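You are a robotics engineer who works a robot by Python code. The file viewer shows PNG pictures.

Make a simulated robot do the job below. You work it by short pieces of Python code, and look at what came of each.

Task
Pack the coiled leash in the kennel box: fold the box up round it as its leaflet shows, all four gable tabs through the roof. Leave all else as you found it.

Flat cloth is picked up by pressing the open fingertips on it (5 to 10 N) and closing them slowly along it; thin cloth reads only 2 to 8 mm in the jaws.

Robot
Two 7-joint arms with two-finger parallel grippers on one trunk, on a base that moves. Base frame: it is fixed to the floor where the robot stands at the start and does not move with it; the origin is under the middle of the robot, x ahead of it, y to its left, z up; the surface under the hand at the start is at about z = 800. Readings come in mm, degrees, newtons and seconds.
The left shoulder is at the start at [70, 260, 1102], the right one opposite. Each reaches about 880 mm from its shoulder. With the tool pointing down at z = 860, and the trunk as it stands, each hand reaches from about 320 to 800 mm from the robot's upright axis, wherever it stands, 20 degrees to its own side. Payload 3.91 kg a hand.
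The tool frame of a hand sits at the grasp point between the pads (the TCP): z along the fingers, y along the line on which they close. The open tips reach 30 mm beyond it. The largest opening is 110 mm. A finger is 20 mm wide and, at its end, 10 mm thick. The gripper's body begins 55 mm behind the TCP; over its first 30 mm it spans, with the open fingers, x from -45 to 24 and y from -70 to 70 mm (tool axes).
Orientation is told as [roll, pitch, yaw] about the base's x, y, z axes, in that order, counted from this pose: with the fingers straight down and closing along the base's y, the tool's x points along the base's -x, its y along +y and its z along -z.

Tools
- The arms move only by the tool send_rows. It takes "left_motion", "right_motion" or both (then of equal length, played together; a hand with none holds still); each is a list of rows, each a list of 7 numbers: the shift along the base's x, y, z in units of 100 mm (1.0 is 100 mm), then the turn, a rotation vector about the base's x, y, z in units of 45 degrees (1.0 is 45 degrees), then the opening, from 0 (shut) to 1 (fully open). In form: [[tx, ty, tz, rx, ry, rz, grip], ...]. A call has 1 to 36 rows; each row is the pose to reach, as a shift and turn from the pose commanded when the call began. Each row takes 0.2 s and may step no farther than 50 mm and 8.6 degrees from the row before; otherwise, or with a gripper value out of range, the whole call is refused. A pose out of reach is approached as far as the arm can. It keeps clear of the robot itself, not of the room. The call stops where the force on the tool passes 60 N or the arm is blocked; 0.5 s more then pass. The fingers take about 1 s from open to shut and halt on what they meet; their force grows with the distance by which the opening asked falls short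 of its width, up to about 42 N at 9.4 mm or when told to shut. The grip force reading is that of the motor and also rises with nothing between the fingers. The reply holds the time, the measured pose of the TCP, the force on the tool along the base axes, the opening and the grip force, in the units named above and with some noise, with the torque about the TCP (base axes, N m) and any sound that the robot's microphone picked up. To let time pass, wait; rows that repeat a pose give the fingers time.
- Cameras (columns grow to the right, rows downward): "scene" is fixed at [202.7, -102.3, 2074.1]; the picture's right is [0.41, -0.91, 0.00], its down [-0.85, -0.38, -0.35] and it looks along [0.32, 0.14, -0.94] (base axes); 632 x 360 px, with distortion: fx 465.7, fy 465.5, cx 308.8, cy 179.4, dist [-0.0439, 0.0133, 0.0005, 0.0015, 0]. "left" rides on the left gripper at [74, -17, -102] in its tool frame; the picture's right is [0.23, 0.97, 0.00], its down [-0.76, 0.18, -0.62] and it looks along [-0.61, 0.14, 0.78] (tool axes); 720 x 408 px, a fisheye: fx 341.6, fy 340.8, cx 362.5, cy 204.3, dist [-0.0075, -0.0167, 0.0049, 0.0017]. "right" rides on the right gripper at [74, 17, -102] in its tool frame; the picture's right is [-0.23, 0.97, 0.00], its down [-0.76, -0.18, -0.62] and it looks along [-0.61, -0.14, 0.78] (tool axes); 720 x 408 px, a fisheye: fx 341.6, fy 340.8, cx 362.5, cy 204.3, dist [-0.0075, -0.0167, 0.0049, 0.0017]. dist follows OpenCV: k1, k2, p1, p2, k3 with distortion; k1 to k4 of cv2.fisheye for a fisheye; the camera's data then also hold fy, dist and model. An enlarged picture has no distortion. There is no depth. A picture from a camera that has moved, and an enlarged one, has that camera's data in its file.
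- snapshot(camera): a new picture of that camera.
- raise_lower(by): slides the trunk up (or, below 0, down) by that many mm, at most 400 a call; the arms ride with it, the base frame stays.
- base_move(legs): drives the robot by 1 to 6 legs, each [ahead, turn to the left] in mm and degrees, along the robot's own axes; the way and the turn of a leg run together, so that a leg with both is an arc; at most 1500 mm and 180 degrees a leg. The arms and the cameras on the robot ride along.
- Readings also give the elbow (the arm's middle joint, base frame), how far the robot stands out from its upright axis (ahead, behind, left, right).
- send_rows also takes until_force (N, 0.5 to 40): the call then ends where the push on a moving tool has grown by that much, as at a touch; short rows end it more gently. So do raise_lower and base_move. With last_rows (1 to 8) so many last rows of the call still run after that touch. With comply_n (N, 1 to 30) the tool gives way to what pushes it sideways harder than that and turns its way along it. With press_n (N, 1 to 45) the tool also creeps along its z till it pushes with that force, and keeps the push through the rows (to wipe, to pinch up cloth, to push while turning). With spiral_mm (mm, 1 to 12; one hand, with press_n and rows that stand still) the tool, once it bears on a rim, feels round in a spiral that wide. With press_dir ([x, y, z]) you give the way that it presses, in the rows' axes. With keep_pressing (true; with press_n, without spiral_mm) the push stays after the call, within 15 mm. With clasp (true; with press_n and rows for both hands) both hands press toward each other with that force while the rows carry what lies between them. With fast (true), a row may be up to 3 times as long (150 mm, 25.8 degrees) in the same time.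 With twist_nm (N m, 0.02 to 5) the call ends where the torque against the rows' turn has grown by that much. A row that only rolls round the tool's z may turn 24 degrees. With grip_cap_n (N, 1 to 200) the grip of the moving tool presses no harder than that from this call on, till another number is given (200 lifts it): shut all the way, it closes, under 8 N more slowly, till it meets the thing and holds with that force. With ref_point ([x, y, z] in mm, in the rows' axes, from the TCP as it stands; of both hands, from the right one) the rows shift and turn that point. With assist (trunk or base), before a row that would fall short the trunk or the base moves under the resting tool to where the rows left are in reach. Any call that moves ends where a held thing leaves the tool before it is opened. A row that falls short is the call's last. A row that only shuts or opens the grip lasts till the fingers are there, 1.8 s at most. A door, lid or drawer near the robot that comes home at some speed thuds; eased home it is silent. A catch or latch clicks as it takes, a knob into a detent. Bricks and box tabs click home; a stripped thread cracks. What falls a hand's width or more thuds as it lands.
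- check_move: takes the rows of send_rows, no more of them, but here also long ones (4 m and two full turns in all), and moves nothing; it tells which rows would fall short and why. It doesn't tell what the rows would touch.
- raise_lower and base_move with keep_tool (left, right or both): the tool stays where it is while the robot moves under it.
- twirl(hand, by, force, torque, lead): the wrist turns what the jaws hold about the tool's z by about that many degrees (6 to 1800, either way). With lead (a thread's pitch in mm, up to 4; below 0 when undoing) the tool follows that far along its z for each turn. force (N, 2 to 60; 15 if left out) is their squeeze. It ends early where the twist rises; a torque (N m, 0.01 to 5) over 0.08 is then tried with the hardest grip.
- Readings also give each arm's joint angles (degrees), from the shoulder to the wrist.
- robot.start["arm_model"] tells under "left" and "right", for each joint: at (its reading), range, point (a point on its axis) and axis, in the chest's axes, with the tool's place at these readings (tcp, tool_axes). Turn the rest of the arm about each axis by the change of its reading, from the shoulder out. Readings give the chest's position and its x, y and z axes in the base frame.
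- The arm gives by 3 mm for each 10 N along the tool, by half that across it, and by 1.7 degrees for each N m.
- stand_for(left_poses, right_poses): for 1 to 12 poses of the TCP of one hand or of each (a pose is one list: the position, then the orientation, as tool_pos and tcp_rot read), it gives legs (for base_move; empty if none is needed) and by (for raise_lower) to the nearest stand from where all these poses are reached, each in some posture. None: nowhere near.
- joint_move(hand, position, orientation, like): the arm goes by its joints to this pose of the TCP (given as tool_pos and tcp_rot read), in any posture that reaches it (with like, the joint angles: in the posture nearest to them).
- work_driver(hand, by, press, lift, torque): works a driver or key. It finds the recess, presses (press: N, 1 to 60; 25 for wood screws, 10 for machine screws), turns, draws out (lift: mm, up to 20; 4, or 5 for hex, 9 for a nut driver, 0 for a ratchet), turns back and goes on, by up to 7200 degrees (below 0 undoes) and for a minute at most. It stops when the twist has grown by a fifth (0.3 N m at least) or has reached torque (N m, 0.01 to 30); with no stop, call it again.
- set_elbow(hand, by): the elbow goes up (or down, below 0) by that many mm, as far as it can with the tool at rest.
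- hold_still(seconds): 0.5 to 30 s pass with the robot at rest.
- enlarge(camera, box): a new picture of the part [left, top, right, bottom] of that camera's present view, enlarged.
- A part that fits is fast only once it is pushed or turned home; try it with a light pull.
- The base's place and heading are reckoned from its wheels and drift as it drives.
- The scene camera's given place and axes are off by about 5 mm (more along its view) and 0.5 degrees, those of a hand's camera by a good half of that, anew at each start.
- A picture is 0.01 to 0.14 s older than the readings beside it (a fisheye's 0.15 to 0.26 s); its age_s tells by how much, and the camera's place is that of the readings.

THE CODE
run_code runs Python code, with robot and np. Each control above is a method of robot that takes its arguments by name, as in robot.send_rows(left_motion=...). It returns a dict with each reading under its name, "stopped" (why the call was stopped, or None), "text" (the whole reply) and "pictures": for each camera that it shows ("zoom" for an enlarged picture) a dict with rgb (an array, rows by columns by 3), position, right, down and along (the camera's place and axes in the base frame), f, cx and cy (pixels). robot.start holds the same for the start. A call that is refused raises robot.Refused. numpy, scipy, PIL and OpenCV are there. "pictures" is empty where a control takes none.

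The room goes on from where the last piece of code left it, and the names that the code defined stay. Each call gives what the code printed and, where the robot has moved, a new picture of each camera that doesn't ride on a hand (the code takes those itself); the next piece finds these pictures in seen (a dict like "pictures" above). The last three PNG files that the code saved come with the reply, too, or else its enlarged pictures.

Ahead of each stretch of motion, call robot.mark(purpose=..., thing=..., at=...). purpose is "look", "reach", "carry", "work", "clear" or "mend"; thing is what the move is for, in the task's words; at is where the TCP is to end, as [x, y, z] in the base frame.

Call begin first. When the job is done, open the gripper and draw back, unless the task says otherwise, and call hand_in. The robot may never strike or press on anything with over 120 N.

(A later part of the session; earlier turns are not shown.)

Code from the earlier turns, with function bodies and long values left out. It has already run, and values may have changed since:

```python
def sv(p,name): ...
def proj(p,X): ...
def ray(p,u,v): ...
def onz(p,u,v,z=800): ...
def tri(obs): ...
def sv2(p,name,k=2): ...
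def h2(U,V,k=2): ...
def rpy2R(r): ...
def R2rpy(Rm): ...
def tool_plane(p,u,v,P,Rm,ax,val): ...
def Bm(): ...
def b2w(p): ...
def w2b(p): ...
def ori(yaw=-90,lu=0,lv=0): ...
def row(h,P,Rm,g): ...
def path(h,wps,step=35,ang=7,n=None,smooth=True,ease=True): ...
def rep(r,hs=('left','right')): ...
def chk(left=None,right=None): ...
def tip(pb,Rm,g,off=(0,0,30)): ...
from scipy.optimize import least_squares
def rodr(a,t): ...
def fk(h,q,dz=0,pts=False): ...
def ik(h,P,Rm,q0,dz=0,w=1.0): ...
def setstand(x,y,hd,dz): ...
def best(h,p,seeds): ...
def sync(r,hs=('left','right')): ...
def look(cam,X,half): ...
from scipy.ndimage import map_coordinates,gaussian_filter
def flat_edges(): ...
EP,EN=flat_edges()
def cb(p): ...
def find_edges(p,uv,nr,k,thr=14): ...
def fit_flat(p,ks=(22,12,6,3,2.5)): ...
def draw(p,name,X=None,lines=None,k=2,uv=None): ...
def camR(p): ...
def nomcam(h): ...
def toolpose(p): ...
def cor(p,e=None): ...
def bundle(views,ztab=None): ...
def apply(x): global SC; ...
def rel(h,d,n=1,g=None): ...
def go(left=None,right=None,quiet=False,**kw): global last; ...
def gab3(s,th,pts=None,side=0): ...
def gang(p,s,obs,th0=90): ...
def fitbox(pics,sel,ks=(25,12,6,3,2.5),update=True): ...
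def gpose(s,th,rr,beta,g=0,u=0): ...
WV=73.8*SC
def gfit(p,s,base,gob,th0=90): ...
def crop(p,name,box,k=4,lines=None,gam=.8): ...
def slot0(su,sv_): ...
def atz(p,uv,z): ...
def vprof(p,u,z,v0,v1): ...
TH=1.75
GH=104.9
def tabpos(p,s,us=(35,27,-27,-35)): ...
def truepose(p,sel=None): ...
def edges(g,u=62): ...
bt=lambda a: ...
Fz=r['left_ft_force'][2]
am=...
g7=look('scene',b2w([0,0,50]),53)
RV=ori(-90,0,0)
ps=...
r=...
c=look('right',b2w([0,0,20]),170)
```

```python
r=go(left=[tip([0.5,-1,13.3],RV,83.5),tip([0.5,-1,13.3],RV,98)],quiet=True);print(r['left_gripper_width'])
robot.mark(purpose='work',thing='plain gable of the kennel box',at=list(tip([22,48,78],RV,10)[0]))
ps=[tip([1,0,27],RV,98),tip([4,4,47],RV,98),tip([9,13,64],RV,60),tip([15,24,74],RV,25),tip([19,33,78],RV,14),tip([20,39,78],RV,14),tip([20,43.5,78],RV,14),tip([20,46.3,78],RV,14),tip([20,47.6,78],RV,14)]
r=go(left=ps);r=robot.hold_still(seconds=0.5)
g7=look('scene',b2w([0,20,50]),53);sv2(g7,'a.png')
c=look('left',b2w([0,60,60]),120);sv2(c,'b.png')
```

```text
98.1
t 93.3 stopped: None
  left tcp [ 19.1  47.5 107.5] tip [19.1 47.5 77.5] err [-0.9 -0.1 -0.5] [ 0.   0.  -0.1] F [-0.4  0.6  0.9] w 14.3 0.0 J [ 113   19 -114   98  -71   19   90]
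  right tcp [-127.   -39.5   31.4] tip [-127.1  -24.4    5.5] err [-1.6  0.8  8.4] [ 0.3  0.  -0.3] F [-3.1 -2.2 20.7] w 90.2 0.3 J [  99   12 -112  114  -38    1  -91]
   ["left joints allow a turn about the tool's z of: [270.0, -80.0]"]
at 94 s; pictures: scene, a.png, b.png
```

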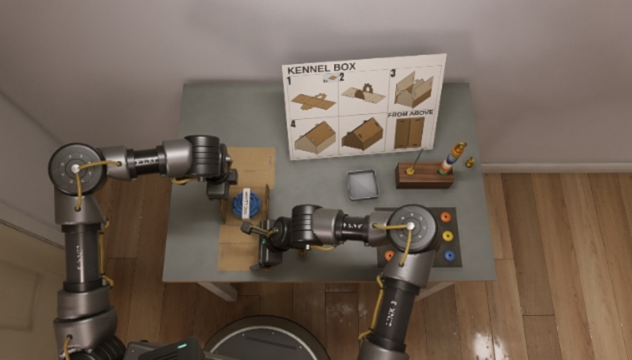

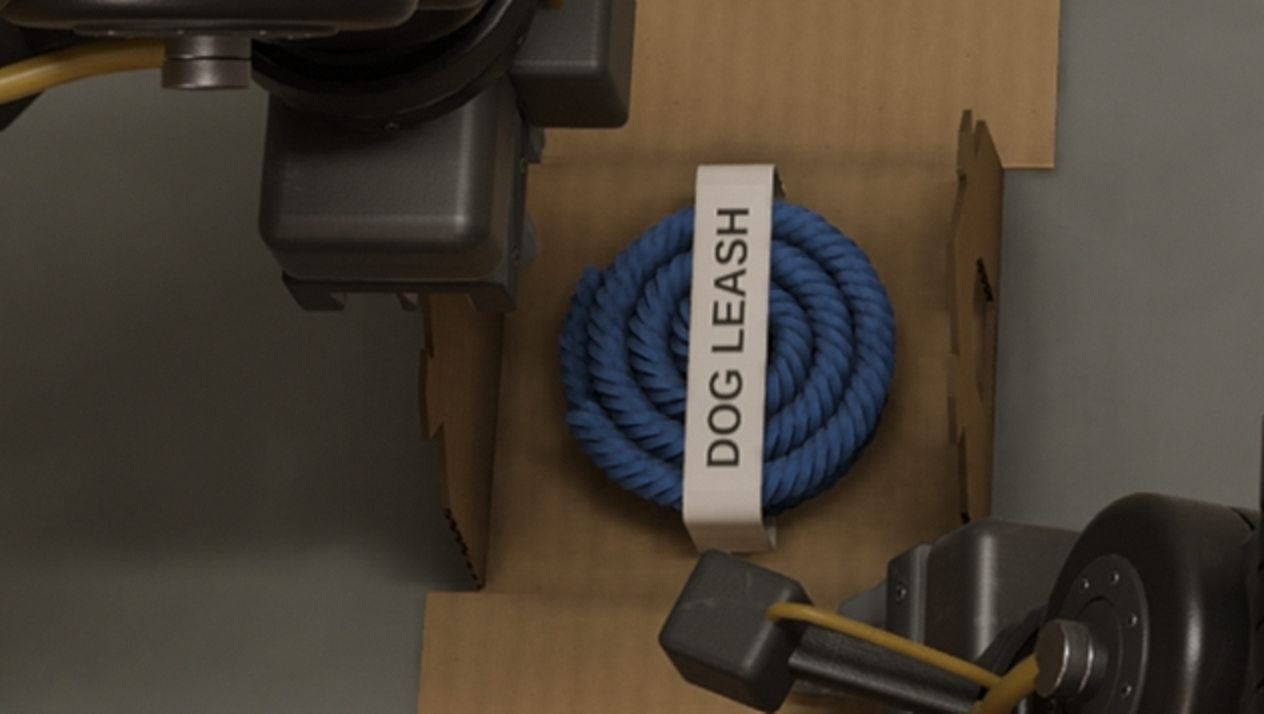

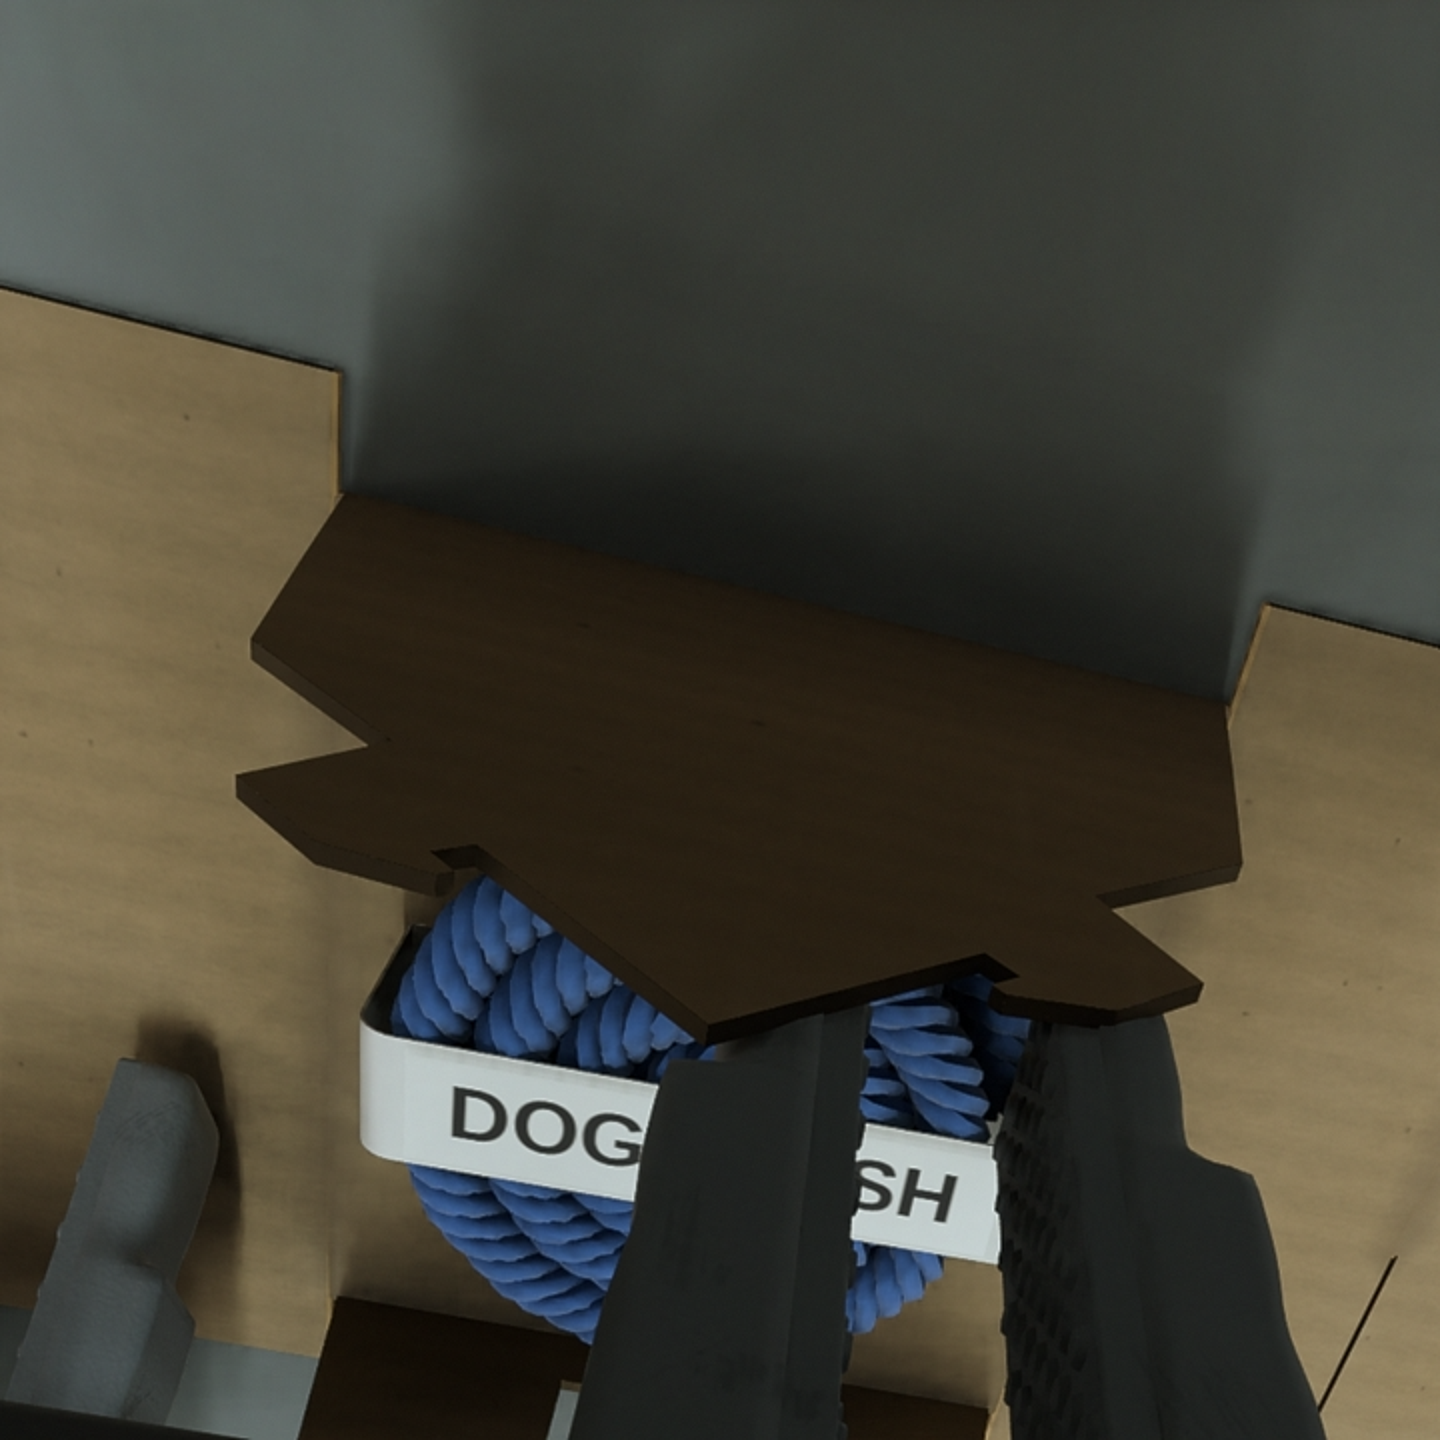

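```python
def vedge(p,u,z,v0,v1,sign,ch=None):
    vs=np.arange(v0,v1,.05);val=0
    for du in(-1,0,1):
        uu=u+du;zz=z(uu) if callable(z) else z
        uv=proj(cor(p),b2w(np.c_[np.full_like(vs,uu),vs,np.full_like(vs,zz)]))
        val=val+map_coordinates(cb(p) if ch is None else np.asarray(p['rgb'],float)[...,ch],[uv[:,1],uv[:,0]],order=1)
    return round(float(vs[(sign*np.gradient(gaussian_filter(val,4))).argmax()]),2)
ztab=lambda u:TH/2+np.interp(abs(u),[22.8,31.5,40.3],[91.1,90.1,81.1])
def lefttab(g): return [vedge(g,u,ztab,54,66,1,2) for u in(-37,-34,-28)],[vedge(g,u,TH,68,78,-1) for u in(-60,-70)]
print(lefttab(g7))
gfit(c,1,[((-54.5,WV,0),h2(341,371)),((54.5,WV,0),h2(1265,602))],[((0,GH),0,h2(705,1034)),((-40.26,81.1),0,h2(236,786)),((40.26,81.1),0,h2(1201,993))])
```

```text
([61.15, 61.15, 61.1], [73.05, 73.1])
angle,shift [90.1  -1.77  0.99  0.92] res [-0.3  0.2 -1.  -0.2  1.3  0.2  0.1  0.2 -0.3 -0.4]
at 94 s; pictures: none, as the robot has not moved
```

```python
EU=108.1;RL=75.5;HU=54.2;WL=53.9
def rpose(th,rr,beta,w,v=15):
    """left hand, far roof about the flat wall's eave; T = tip edge of the far pad"""
    t=np.radians(th);return tip([EU+rr*np.cos(t)+TH/2*np.sin(t),v,TH/2+rr*np.sin(t)-TH/2*np.cos(t)],ori(-90,beta,0),w,off=(0,w/2,30))
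print((ori(-90,0,0)[:,1]@Bm()).round(2))
RN=ori(-90,0,-42)
robot.mark(purpose='reach',thing='far roof panel of the kennel box',at=list(rpose(0,RL,1.6,100)[0]))
a=rpose(0,RL+5,1.6,100)
pl_=[tip([21,43,78],RV,14)]+path('left',[tip([40,30,78],RV,30),tip([120,17,52],ori(-90,1,0),100),(a[0]+[0,0,8],a[1],100)],n=9)[1:]
pr_=[tip([-125.5,-25,7],ori(-90,0,-30),90),tip([-125.5,-27,14],ori(-90,0,-31),90)]+[tip([-125,v,z],ori(-90,0,l),90) for v,z,l in[(-35,18,-34),(-45,18,-38),(-52,15,-41),(-54,11,-42),(-54,7,-42),(-54,3,-42),(-54,0.5,-42)]]
chk(left=pl_,right=pr_)
r=go(left=pl_,right=pr_)
s1=look('scene',b2w([0,20,50]),53);s2=look('scene',b2w([110,-20,0]),53);s3=look('scene',b2w([-120,20,0]),53)
fitbox([s1,s2,s3],(np.abs(EP[:,1])<76));sv2(s1,'a.png')
print(lefttab(s1),np.array(tabpos(s1,-1,(39.5,-39.5))).tolist(),vedge(s1,60,TH,-78,-68,1))
c=look('left',b2w([150,15,0]),170);sv(c,'b.png')
```

```text
[1. 0. 0.]
every row is in reach
t 96.1 stopped: None
  left tcp [138.9  16.3  38.1] tip [138.2  16.3   8.1] err [-0.5  1.3 -1.3] [ 0.1 -0.2 -0.1] F [ 0.4 -1.4 -0.1] w 100.3 0.0 J [ 101    2 -127   52  -68   32   64]
  right tcp [-125.7  -73.3   31.2] tip [-125.6  -53.1    9.1] err [-0.7  0.8  8.4] [ 0.5 -0.1 -0.2] F [-1.7 -0.3 15.5] w 89.8 0.0 J [  93   24 -112  116  -29    2 -102]
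   ["left joints allow a turn about the tool's z of: [250.0, -120.0]", "right joints allow a turn about the tool's z of: [280.0, -70.0]"]
box shift [0.34 0.1  0.05] 139 144
([61.1, 61.15, 61.05], [73.05, 73.1]) [[39.5, -60.5, -58.55], [-39.5, -62.2, -61.05]] -73.55
at 96 s; pictures: scene, a.png, b.png
```

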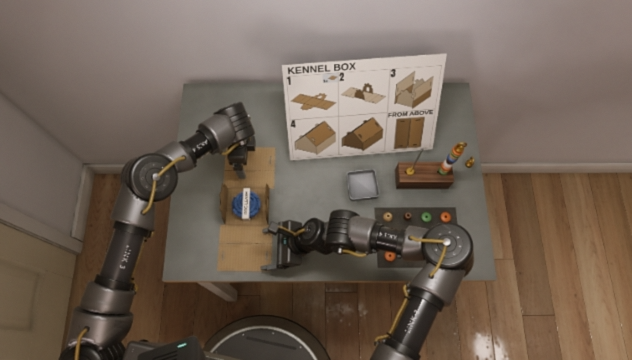

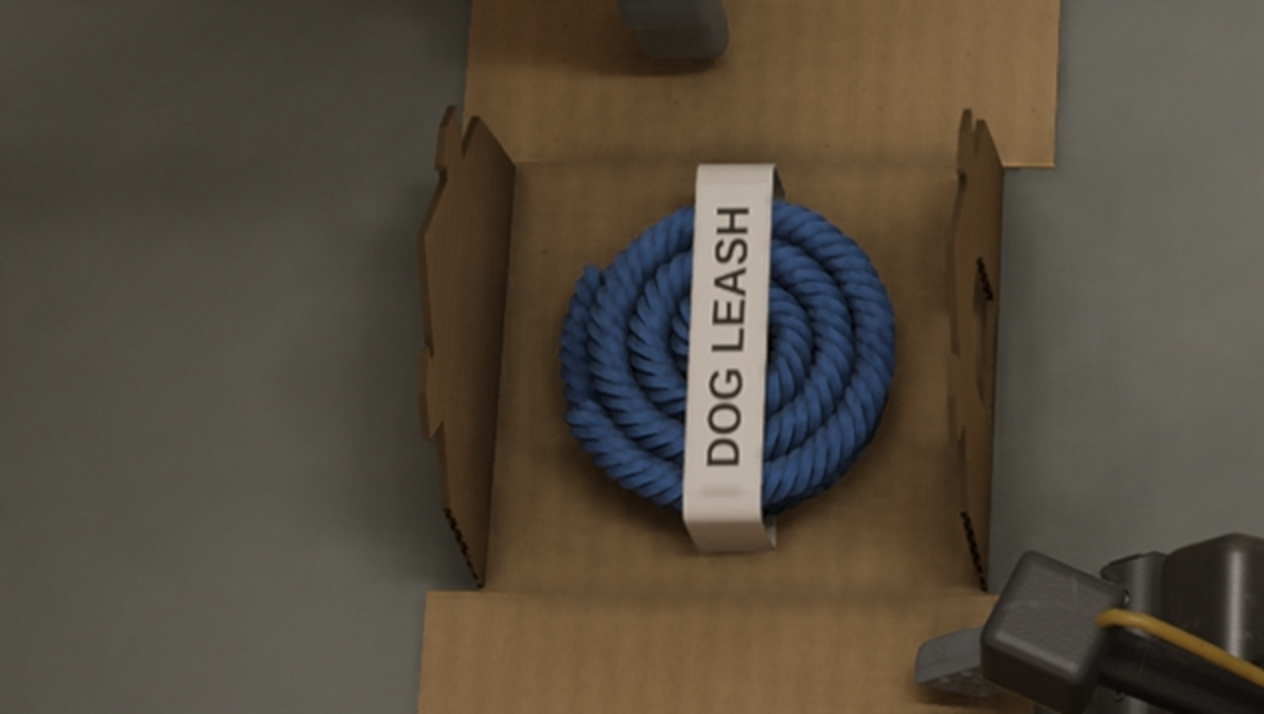

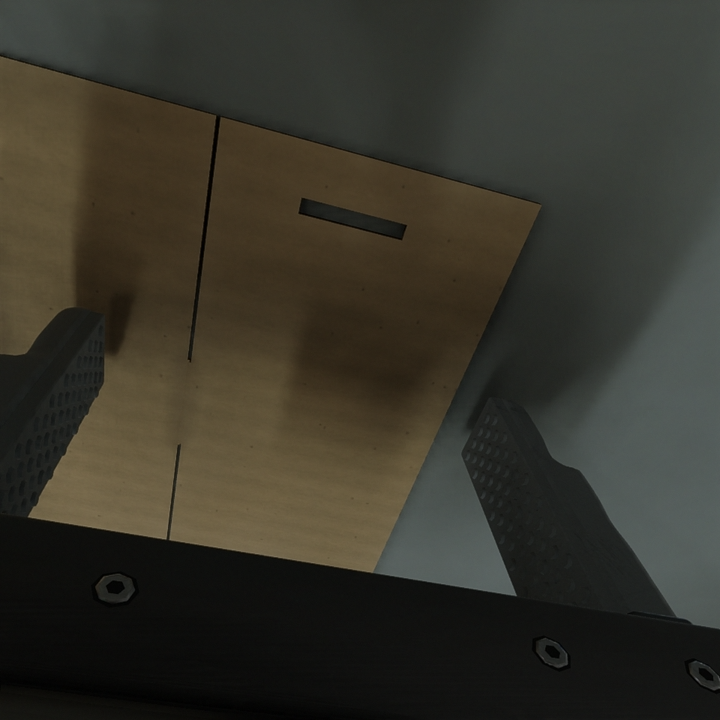

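```python
RF=ori(-90,1.6,0)
def T0(u,z,w=100,Rm=RF,v=15): return tip([u,v,z],Rm,w,off=(0,w/2,30))
robot.mark(purpose='work',thing='far wall and roof of the kennel box',at=list(tip([108,15,50],RV,0)[0]))
r=go(left=[T0(u,z) for u,z in[(187.5,4),(186.5,0.8),(185,0.1),(183,0),(181.8,0),(181.3,0)]])
c=look('left',b2w([183,15,0]),45);sv(c,'b.png')
```

```text
t 97.5 stopped: None
  left tcp [132.5  15.7  30.8] tip [131.8  15.7   0.8] err [ 0.4  0.7 -0.6] [ 0.1 -0.3 -0.2] F [0.9 0.  0.2] w 100.4 0.3 J [ 101    3 -125   55  -67   30   65]
  right tcp [-126.1  -73.3   31.2] tip [-126.   -53.     9.1] err [-0.7  0.8  8.4] [ 0.5 -0.1 -0.2] F [-1.6 -0.2 16.7] w 89.8 0.0 J [  93   24 -112  116  -29    2 -102]
   ["left joints allow a turn about the tool's z of: [250.0, -120.0]"]
at 98 s; pictures: scene, b.png
```

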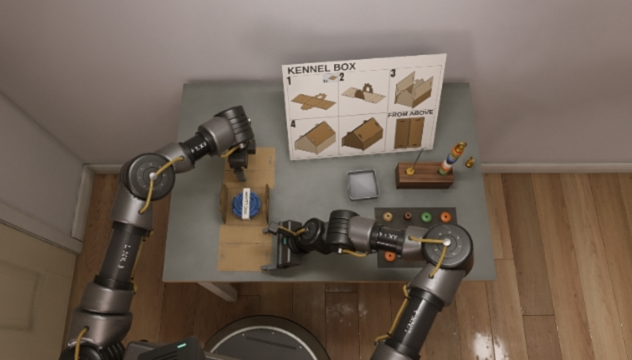

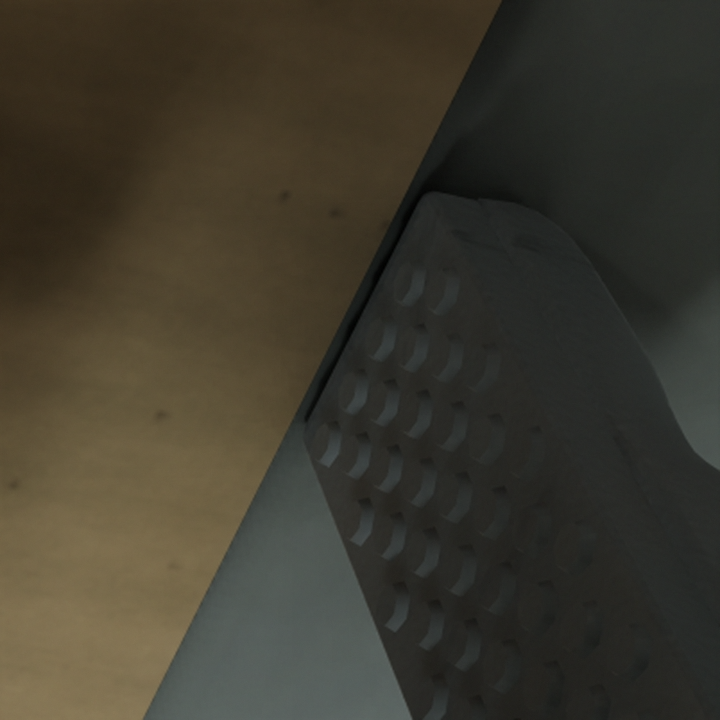

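```python
r=go(left=[T0(u,z) for u,z in[(181.3,-0.9),(180,-1.0),(179,-1.0),(178.8,-1.0)]])
c=look('left',b2w([183,15,0]),45);sv(c,'b.png')
```

```text
t 98.5 stopped: None
  left tcp [131.8  16.8  30. ] tip [131.3  16.8   0. ] err [ 2.1  1.8 -0.4] [-0.  -0.6 -0.1] F [ 5.3 -1.6 -0.2] w 100.8 2.8 J [ 101    4 -125   56  -67   28   66]
  right tcp [-126.   -73.2   31.2] tip [-126.   -52.9    9.1] err [-0.6  0.8  8.4] [ 0.5 -0.1  0.1] F [-3.1 -0.5 17.1] w 89.8 0.1 J [  93   24 -112  116  -29    2 -102]
   ["left joints allow a turn about the tool's z of: [250.0, -120.0]"]
at 99 s; pictures: scene, b.png
```

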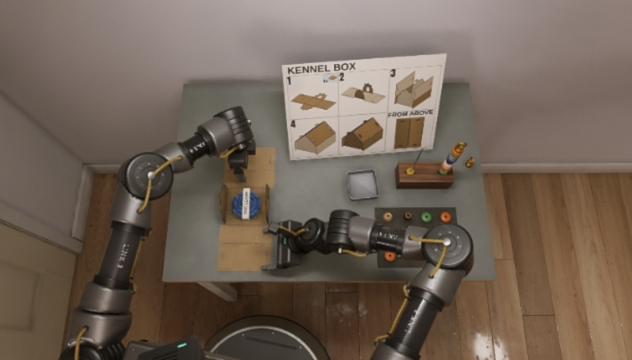

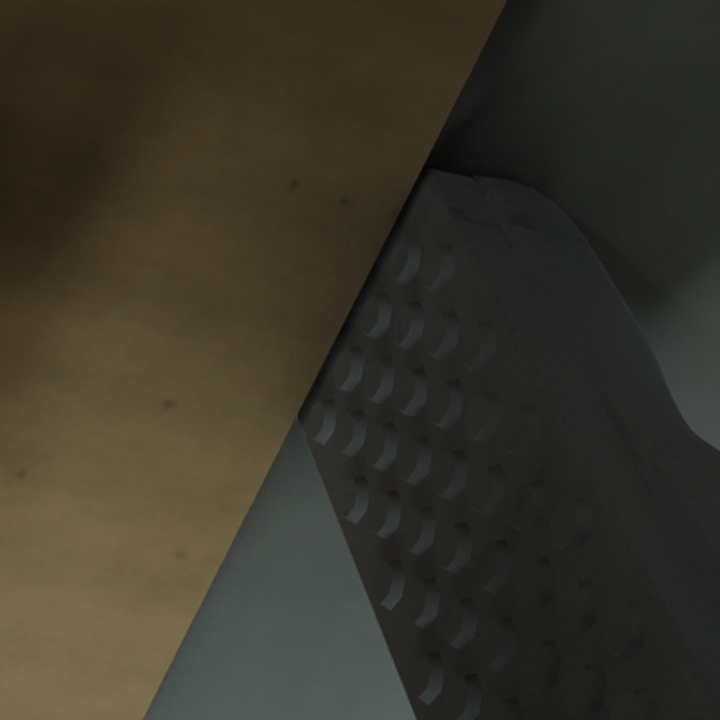

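```python
r=go(left=[T0(u,z) for u,z in[(180.8,-1.8),(180.8,-2.7),(179.5,-2.7),(178.6,-2.6)]])
F=np.array(r['left_ft_force'])@Bm()
c=look('left',b2w([183,15,0]),45);sv(c,'b.png')
def rp(th,rr,beta,w=100,du=-2.4,dz=-1.6):
    t=np.radians(th);return T0(EU+du+rr*np.cos(t)+TH/2*np.sin(t),dz+TH/2+rr*np.sin(t)-TH/2*np.cos(t),w,ori(-90,beta,0))
ps=[rp(th,rr,b) for th,rr,b in[(5,73,1.8),(14,73,3),(24,73,5),(34,73,7),(43,73,9),(51,72.5,10)]]
chk(left=ps)
if F[2]>1.2 and F[0]>3.5:
    r=go(left=ps)
    c=look('left',b2w([150,15,55]),130);sv(c,'a.png')
```

```text
t 99.7 stopped: None
  left tcp [131.7  16.6  30. ] tip [131.2  16.6   0. ] err [2.3 1.6 1.2] [ 0.  -0.6  0.1] F [5.6 0.3 2.9] w 100.8 2.6 J [ 101    4 -124   56  -67   28   66]
  right tcp [-126.   -73.2   31.2] tip [-126.   -52.9    9.1] err [-0.6  0.8  8.4] [ 0.5 -0.1  0. ] F [-2.3 -0.4 16.1] w 89.8 0.1 J [  93   24 -112  116  -29    2 -102]
   ["left joints allow a turn about the tool's z of: [250.0, -120.0]"]
every row is in reach
t 101.3 stopped: None
  left tcp [109.   16.3  92.9] tip [103.9  16.2  63.3] err [ 1.1  1.3 -0.4] [-0.1 -0.1  0. ] F [ 0.3 -1.   0.4] w 100.3 0.2 J [ 107    0 -130   53  -73   46   61]
  right tcp [-126.   -73.2   31.2] tip [-126.   -52.9    9.1] err [-0.6  0.8  8.4] [ 0.5 -0.1  0. ] F [-1.3  0.3 14.6] w 89.9 0.0 J [  93   24 -112  116  -29    2 -102]
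   ["left joints allow a turn about the tool's z of: [250.0, -120.0]"]
at 101 s; pictures: scene, b.png, a.png
```

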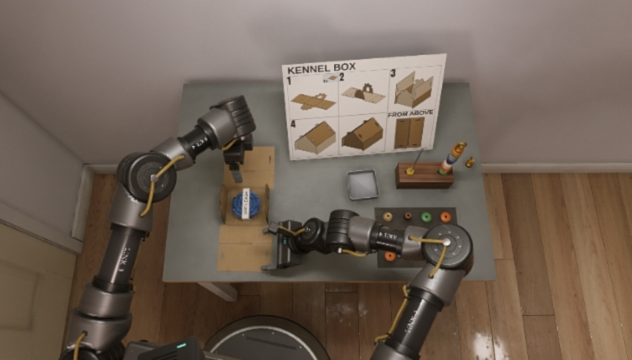

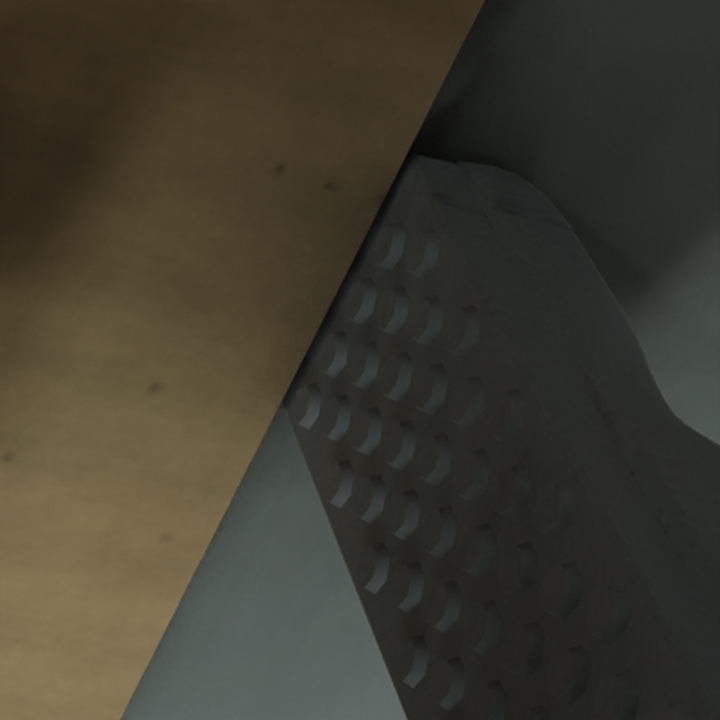

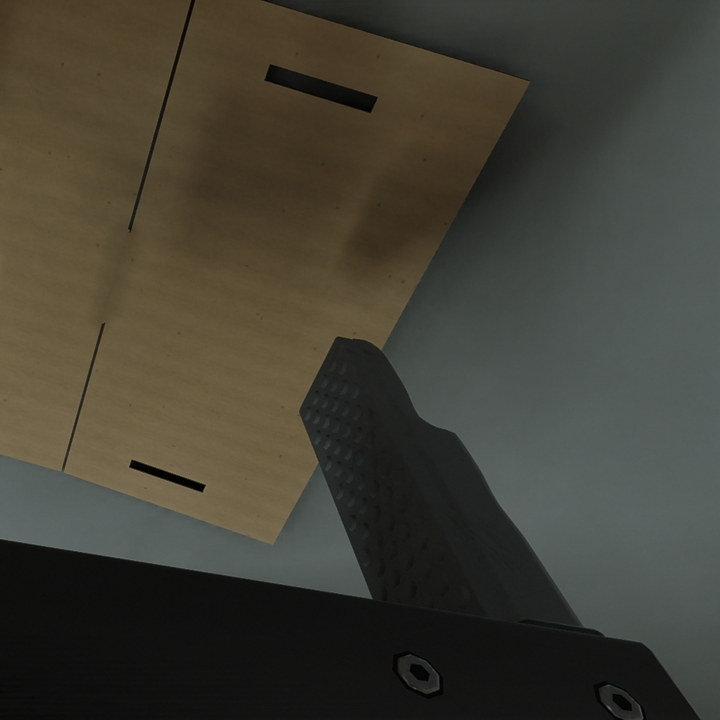

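```python
def side3(su,wa,ra,pts,side=0):
    """points (panel, s, v): panel 0 wall, 1 roof; wa wall angle, ra roof angle relative to the wall; side +1 inner face"""
    a=np.radians(wa);b=a+np.radians(ra);out=[]
    for pn,s_,v in pts:
        o=side*TH/2
        if pn==0: u=HU+s_*np.cos(a)-o*np.sin(a);z=TH/2+s_*np.sin(a)+o*np.cos(a)
        else: u=HU+WL*np.cos(a)+s_*np.cos(b)-o*np.sin(b);z=TH/2+WL*np.sin(a)+s_*np.sin(b)+o*np.cos(b)
        out.append([su*u,v,z])
    return np.array(out)
def sidelines(su,wa,ra,side=0):
    L_=[[(0,0,WV),(0,WL,WV),(1,RL,WV),(1,RL,-WV),(0,WL,-WV),(0,0,-WV)],[(0,WL,WV),(0,WL,-WV)]]
    for s_ in(1,-1): L_.append([(1,21.1,s_*58.2),(1,46.7,s_*58.2),(1,46.7,s_*61.7),(1,21.1,s_*61.7),(1,21.1,s_*58.2)])
    return [b2w(side3(su,wa,ra,l,side)) for l in L_]
s2=look('scene',b2w([130,-20,0]),53)
draw(cor(s2),'a.png',lines=sidelines(1,0,0,1))
so=least_squares(lambda x:(proj(cor(c),b2w(side3(1,x[0],x[1],[(1,RL,WV),(1,RL,-WV),(0,WL,-WV)],1)+x[2:5]))-[(530,81),(273,544),(63,470)]).ravel().tolist()+list(x[2:5]/1.),[1,10,0,0,0]);print(so.x,so.fun)
c2=look('right',b2w([170,-20,10]),60);sv(c2,'b.png')
```

```text
[ 0.95608434  3.79385572 -1.51435195  1.83627727 -0.00482462] [ 0.72519746  1.10036191 -0.41114617 -0.83705442 -0.3734273  -0.2620356  -1.51435195  1.83627727 -0.00482462]
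at 101 s; pictures: a.png, b.png
```

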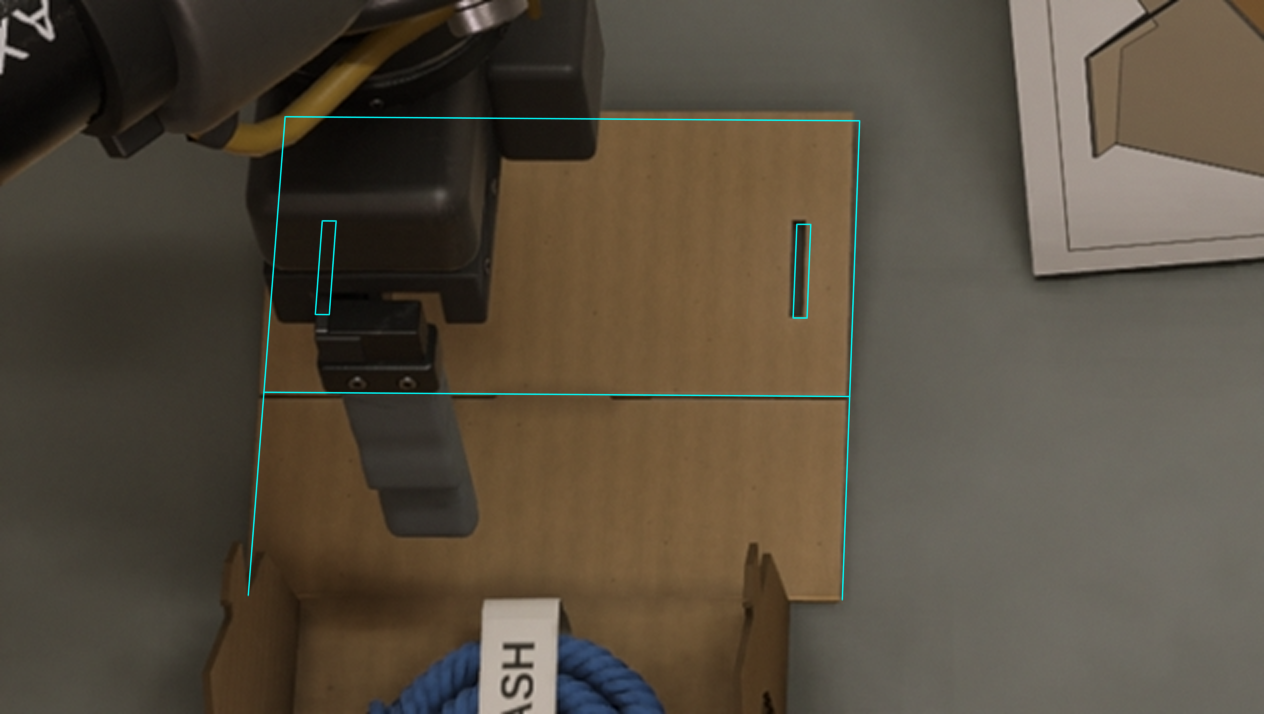

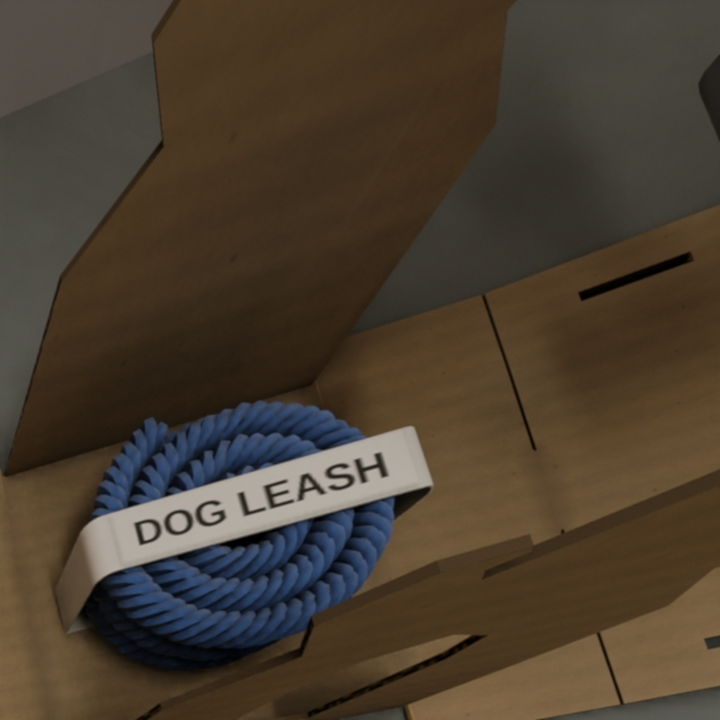

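```python
s1=look('scene',b2w([0,20,50]),53);s3=look('scene',b2w([-120,20,0]),53)
fitbox([s1,s2,s3],(np.abs(EP[:,1])<76)&(EP[:,0]<105))
robot.mark(purpose='mend',thing='far wall and roof of the kennel box',at=list(tip([108,15,50],RV,0)[0]))
R3=ori(-90,3,0)
ps=[T0(170,45,100,ori(-90,7,0)),T0(185,22,100,ori(-90,4,0)),T0(187,5,100,R3),T0(185,-0.7,100,R3),T0(181,-0.8,100,R3),T0(179,-0.8,100,R3)]
r=go(left=ps)
F=np.array(r['left_ft_force'])@Bm()
robot.mark(purpose='work',thing='far wall and roof of the kennel box',at=list(tip([108,15,50],RV,0)[0]))
if F[0]>2.5:
    r=go(left=[rp(th,rr,b,du=-2.2,dz=-6.8) for th,rr,b in[(10,73.2,3),(19,73.2,4),(29,73,6),(39,73,8),(47,73,10),(53,72.5,10)]])
    c=look('left',b2w([150,15,55]),130);sv(c,'a.png')
```

```text
box shift [-0.25  0.53  0.2 ] 98 98
t 102.9 stopped: None
  left tcp [134.3  14.7  32.2] tip [133.1  14.7   2.2] err [ 3.7 -0.3  0.4] [ 0.  -0.6  0.3] F [3.4 0.7 2.3] w 100.7 1.8 J [ 101    3 -127   54  -67   32   65]
  right tcp [-126.   -73.3   31.2] tip [-125.9  -53.     9.1] err [-0.6  0.8  8.4] [ 0.5 -0.1  0. ] F [-1.4  0.1 15.9] w 89.9 0.1 J [  93   24 -112  116  -29    2 -102]
   ["left joints allow a turn about the tool's z of: [250.0, -120.0]"]
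t 104.4 stopped: None
  left tcp [107.1  14.8  87.9] tip [102.1  14.8  58.3] err [ 0.9 -0.2 -1.8] [-0.  -0.3 -0.2] F [ 0.9 -0.1  0.6] w 100.5 0.7 J [ 106    1 -128   53  -75   44   61]
  right tcp [-126.   -73.3   31.2] tip [-126.   -53.     9.1] err [-0.6  0.8  8.4] [ 0.5 -0.1  0.1] F [-0.9  0.1 15.7] w 89.9 0.1 J [  93   24 -112  116  -29    2 -102]
   ["left joints allow a turn about the tool's z of: [250.0, -110.0]"]
at 104 s; pictures: scene, a.png
```

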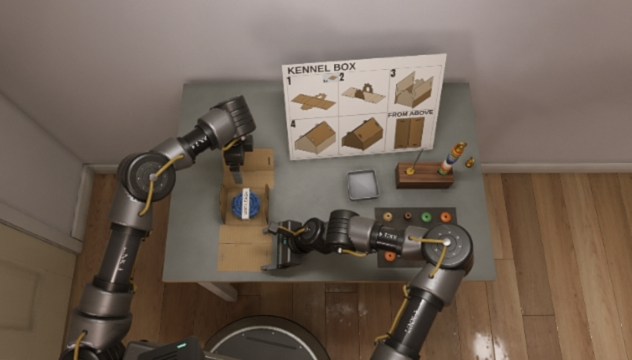

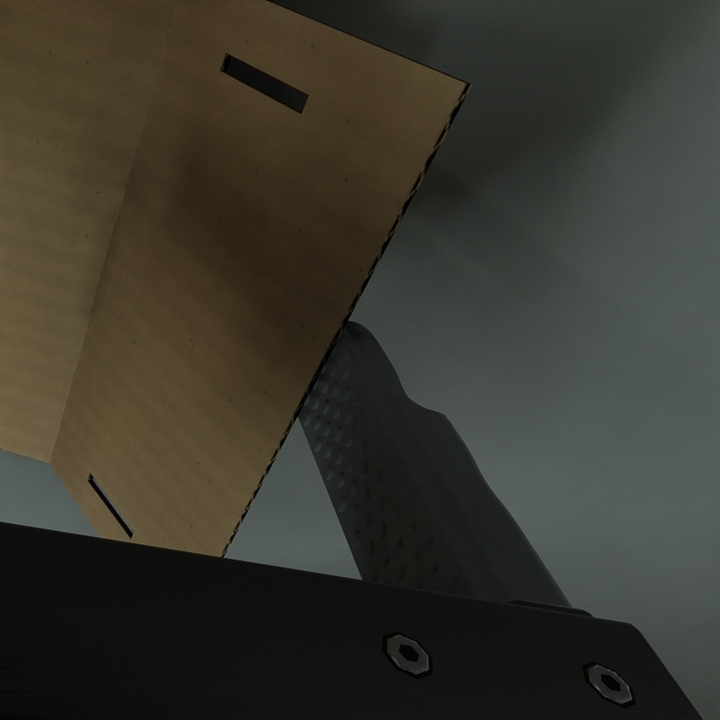

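```python
so=least_squares(lambda x:(proj(cor(c),b2w(side3(1,x[0],x[1],[(1,RL,WV),(0,WL,-WV),(1,21.1,61.7),(1,46.7,-61.7)],1)+x[2:5]))-[(467,84),(52,462),(227,54),(131,538)]).ravel().tolist()+list(x[2:5]/1.),[1,50,0,0,0]);print(so.x,so.fun)
ps=[T0(u,z,w,ori(-90,b,0),v) for u,z,w,b,v in[(143,50.5,80,9,14),(134,51.5,60,7,12),(125,52,40,5,10),(116,52,20,2.5,9),(110,52,8,1,8)]]
r=go(left=ps)
c=look('left',b2w([108,20,45]),150);sv(c,'a.png')
c2=look('right',b2w([108,0,40]),80);sv(c2,'b.png')
```

```text
[ 4.18891332 46.66348579 -3.08567074  1.92650092 -0.24737385] [-0.78901618 -0.37495932 -0.02943109  1.47820656  0.55776349  0.20379026  1.4554928  -0.13071637 -3.08567074  1.92650092 -0.24737385]
t 105.7 stopped: None
  left tcp [107.9   8.1  82. ] tip [107.4   8.2  52. ] err [ 1.3  0.1 -0.1] [ 0.2 -0.1 -0.1] F [ 0.1 -1.   0.3] w 8.5 0.8 J [ 107    6 -120   65  -71   28   70]
  right tcp [-126.   -73.3   31.2] tip [-126.   -53.     9.1] err [-0.6  0.8  8.4] [ 0.5 -0.1  0.1] F [-1.3 -0.4 16.3] w 89.9 0.0 J [  93   24 -112  116  -29    2 -102]
   ["left joints allow a turn about the tool's z of: [260.0, -100.0]"]
at 106 s; pictures: scene, a.png, b.png
```

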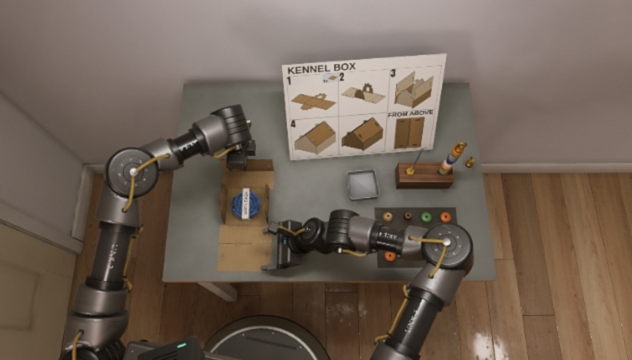

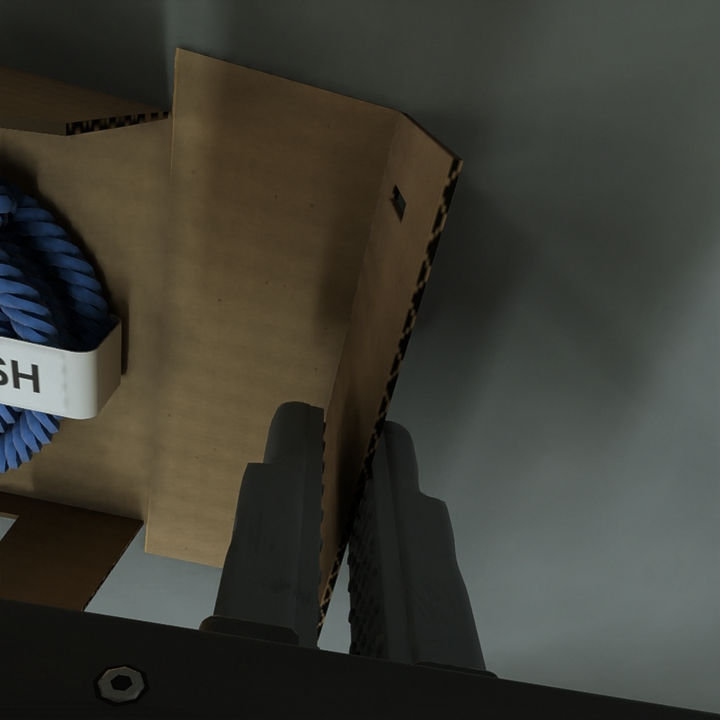

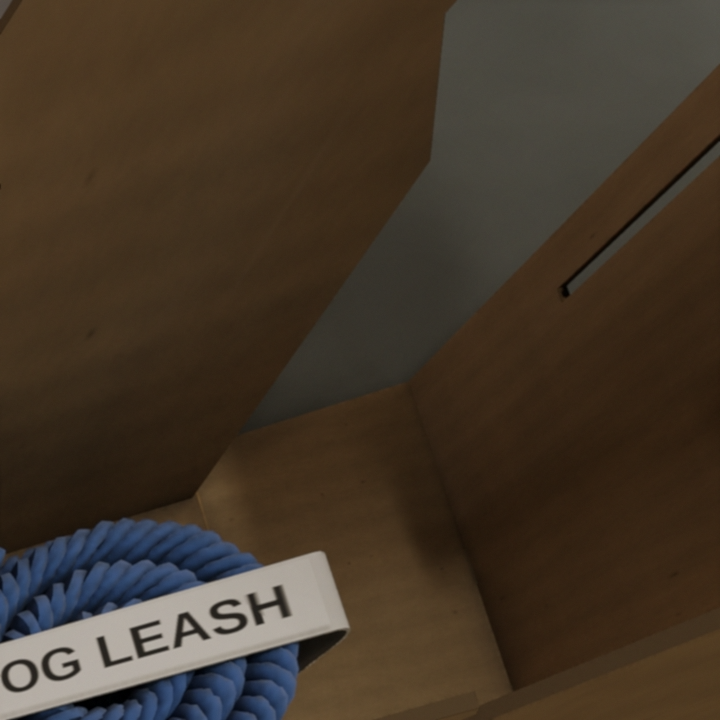

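```python
r=go(left=rel('left',[0,0,0],1,0))
c=look('left',b2w([108,30,45]),150);sv2(c,'a.png')
s1=look('scene',b2w([70,0,30]),53);sv2(s1,'b.png')
```

```text
t 106.5 stopped: None
  left tcp [107.6   8.   81.8] tip [107.2   8.1  51.8] err [ 1.1  0.  -0.3] [ 0.1 -0.3  0. ] F [1.6 0.5 0.1] w 0.6 42.5 J [ 107    6 -120   66  -71   27   71]
  right tcp [-126.   -73.3   31.2] tip [-126.   -53.     9.1] err [-0.6  0.8  8.4] [ 0.5 -0.1  0.1] F [-1.8 -0.6 15.8] w 89.9 0.1 J [  93   24 -112  116  -29    2 -102]
   ["left joints allow a turn about the tool's z of: [260.0, -100.0]"]
at 107 s; pictures: scene, a.png, b.png
```

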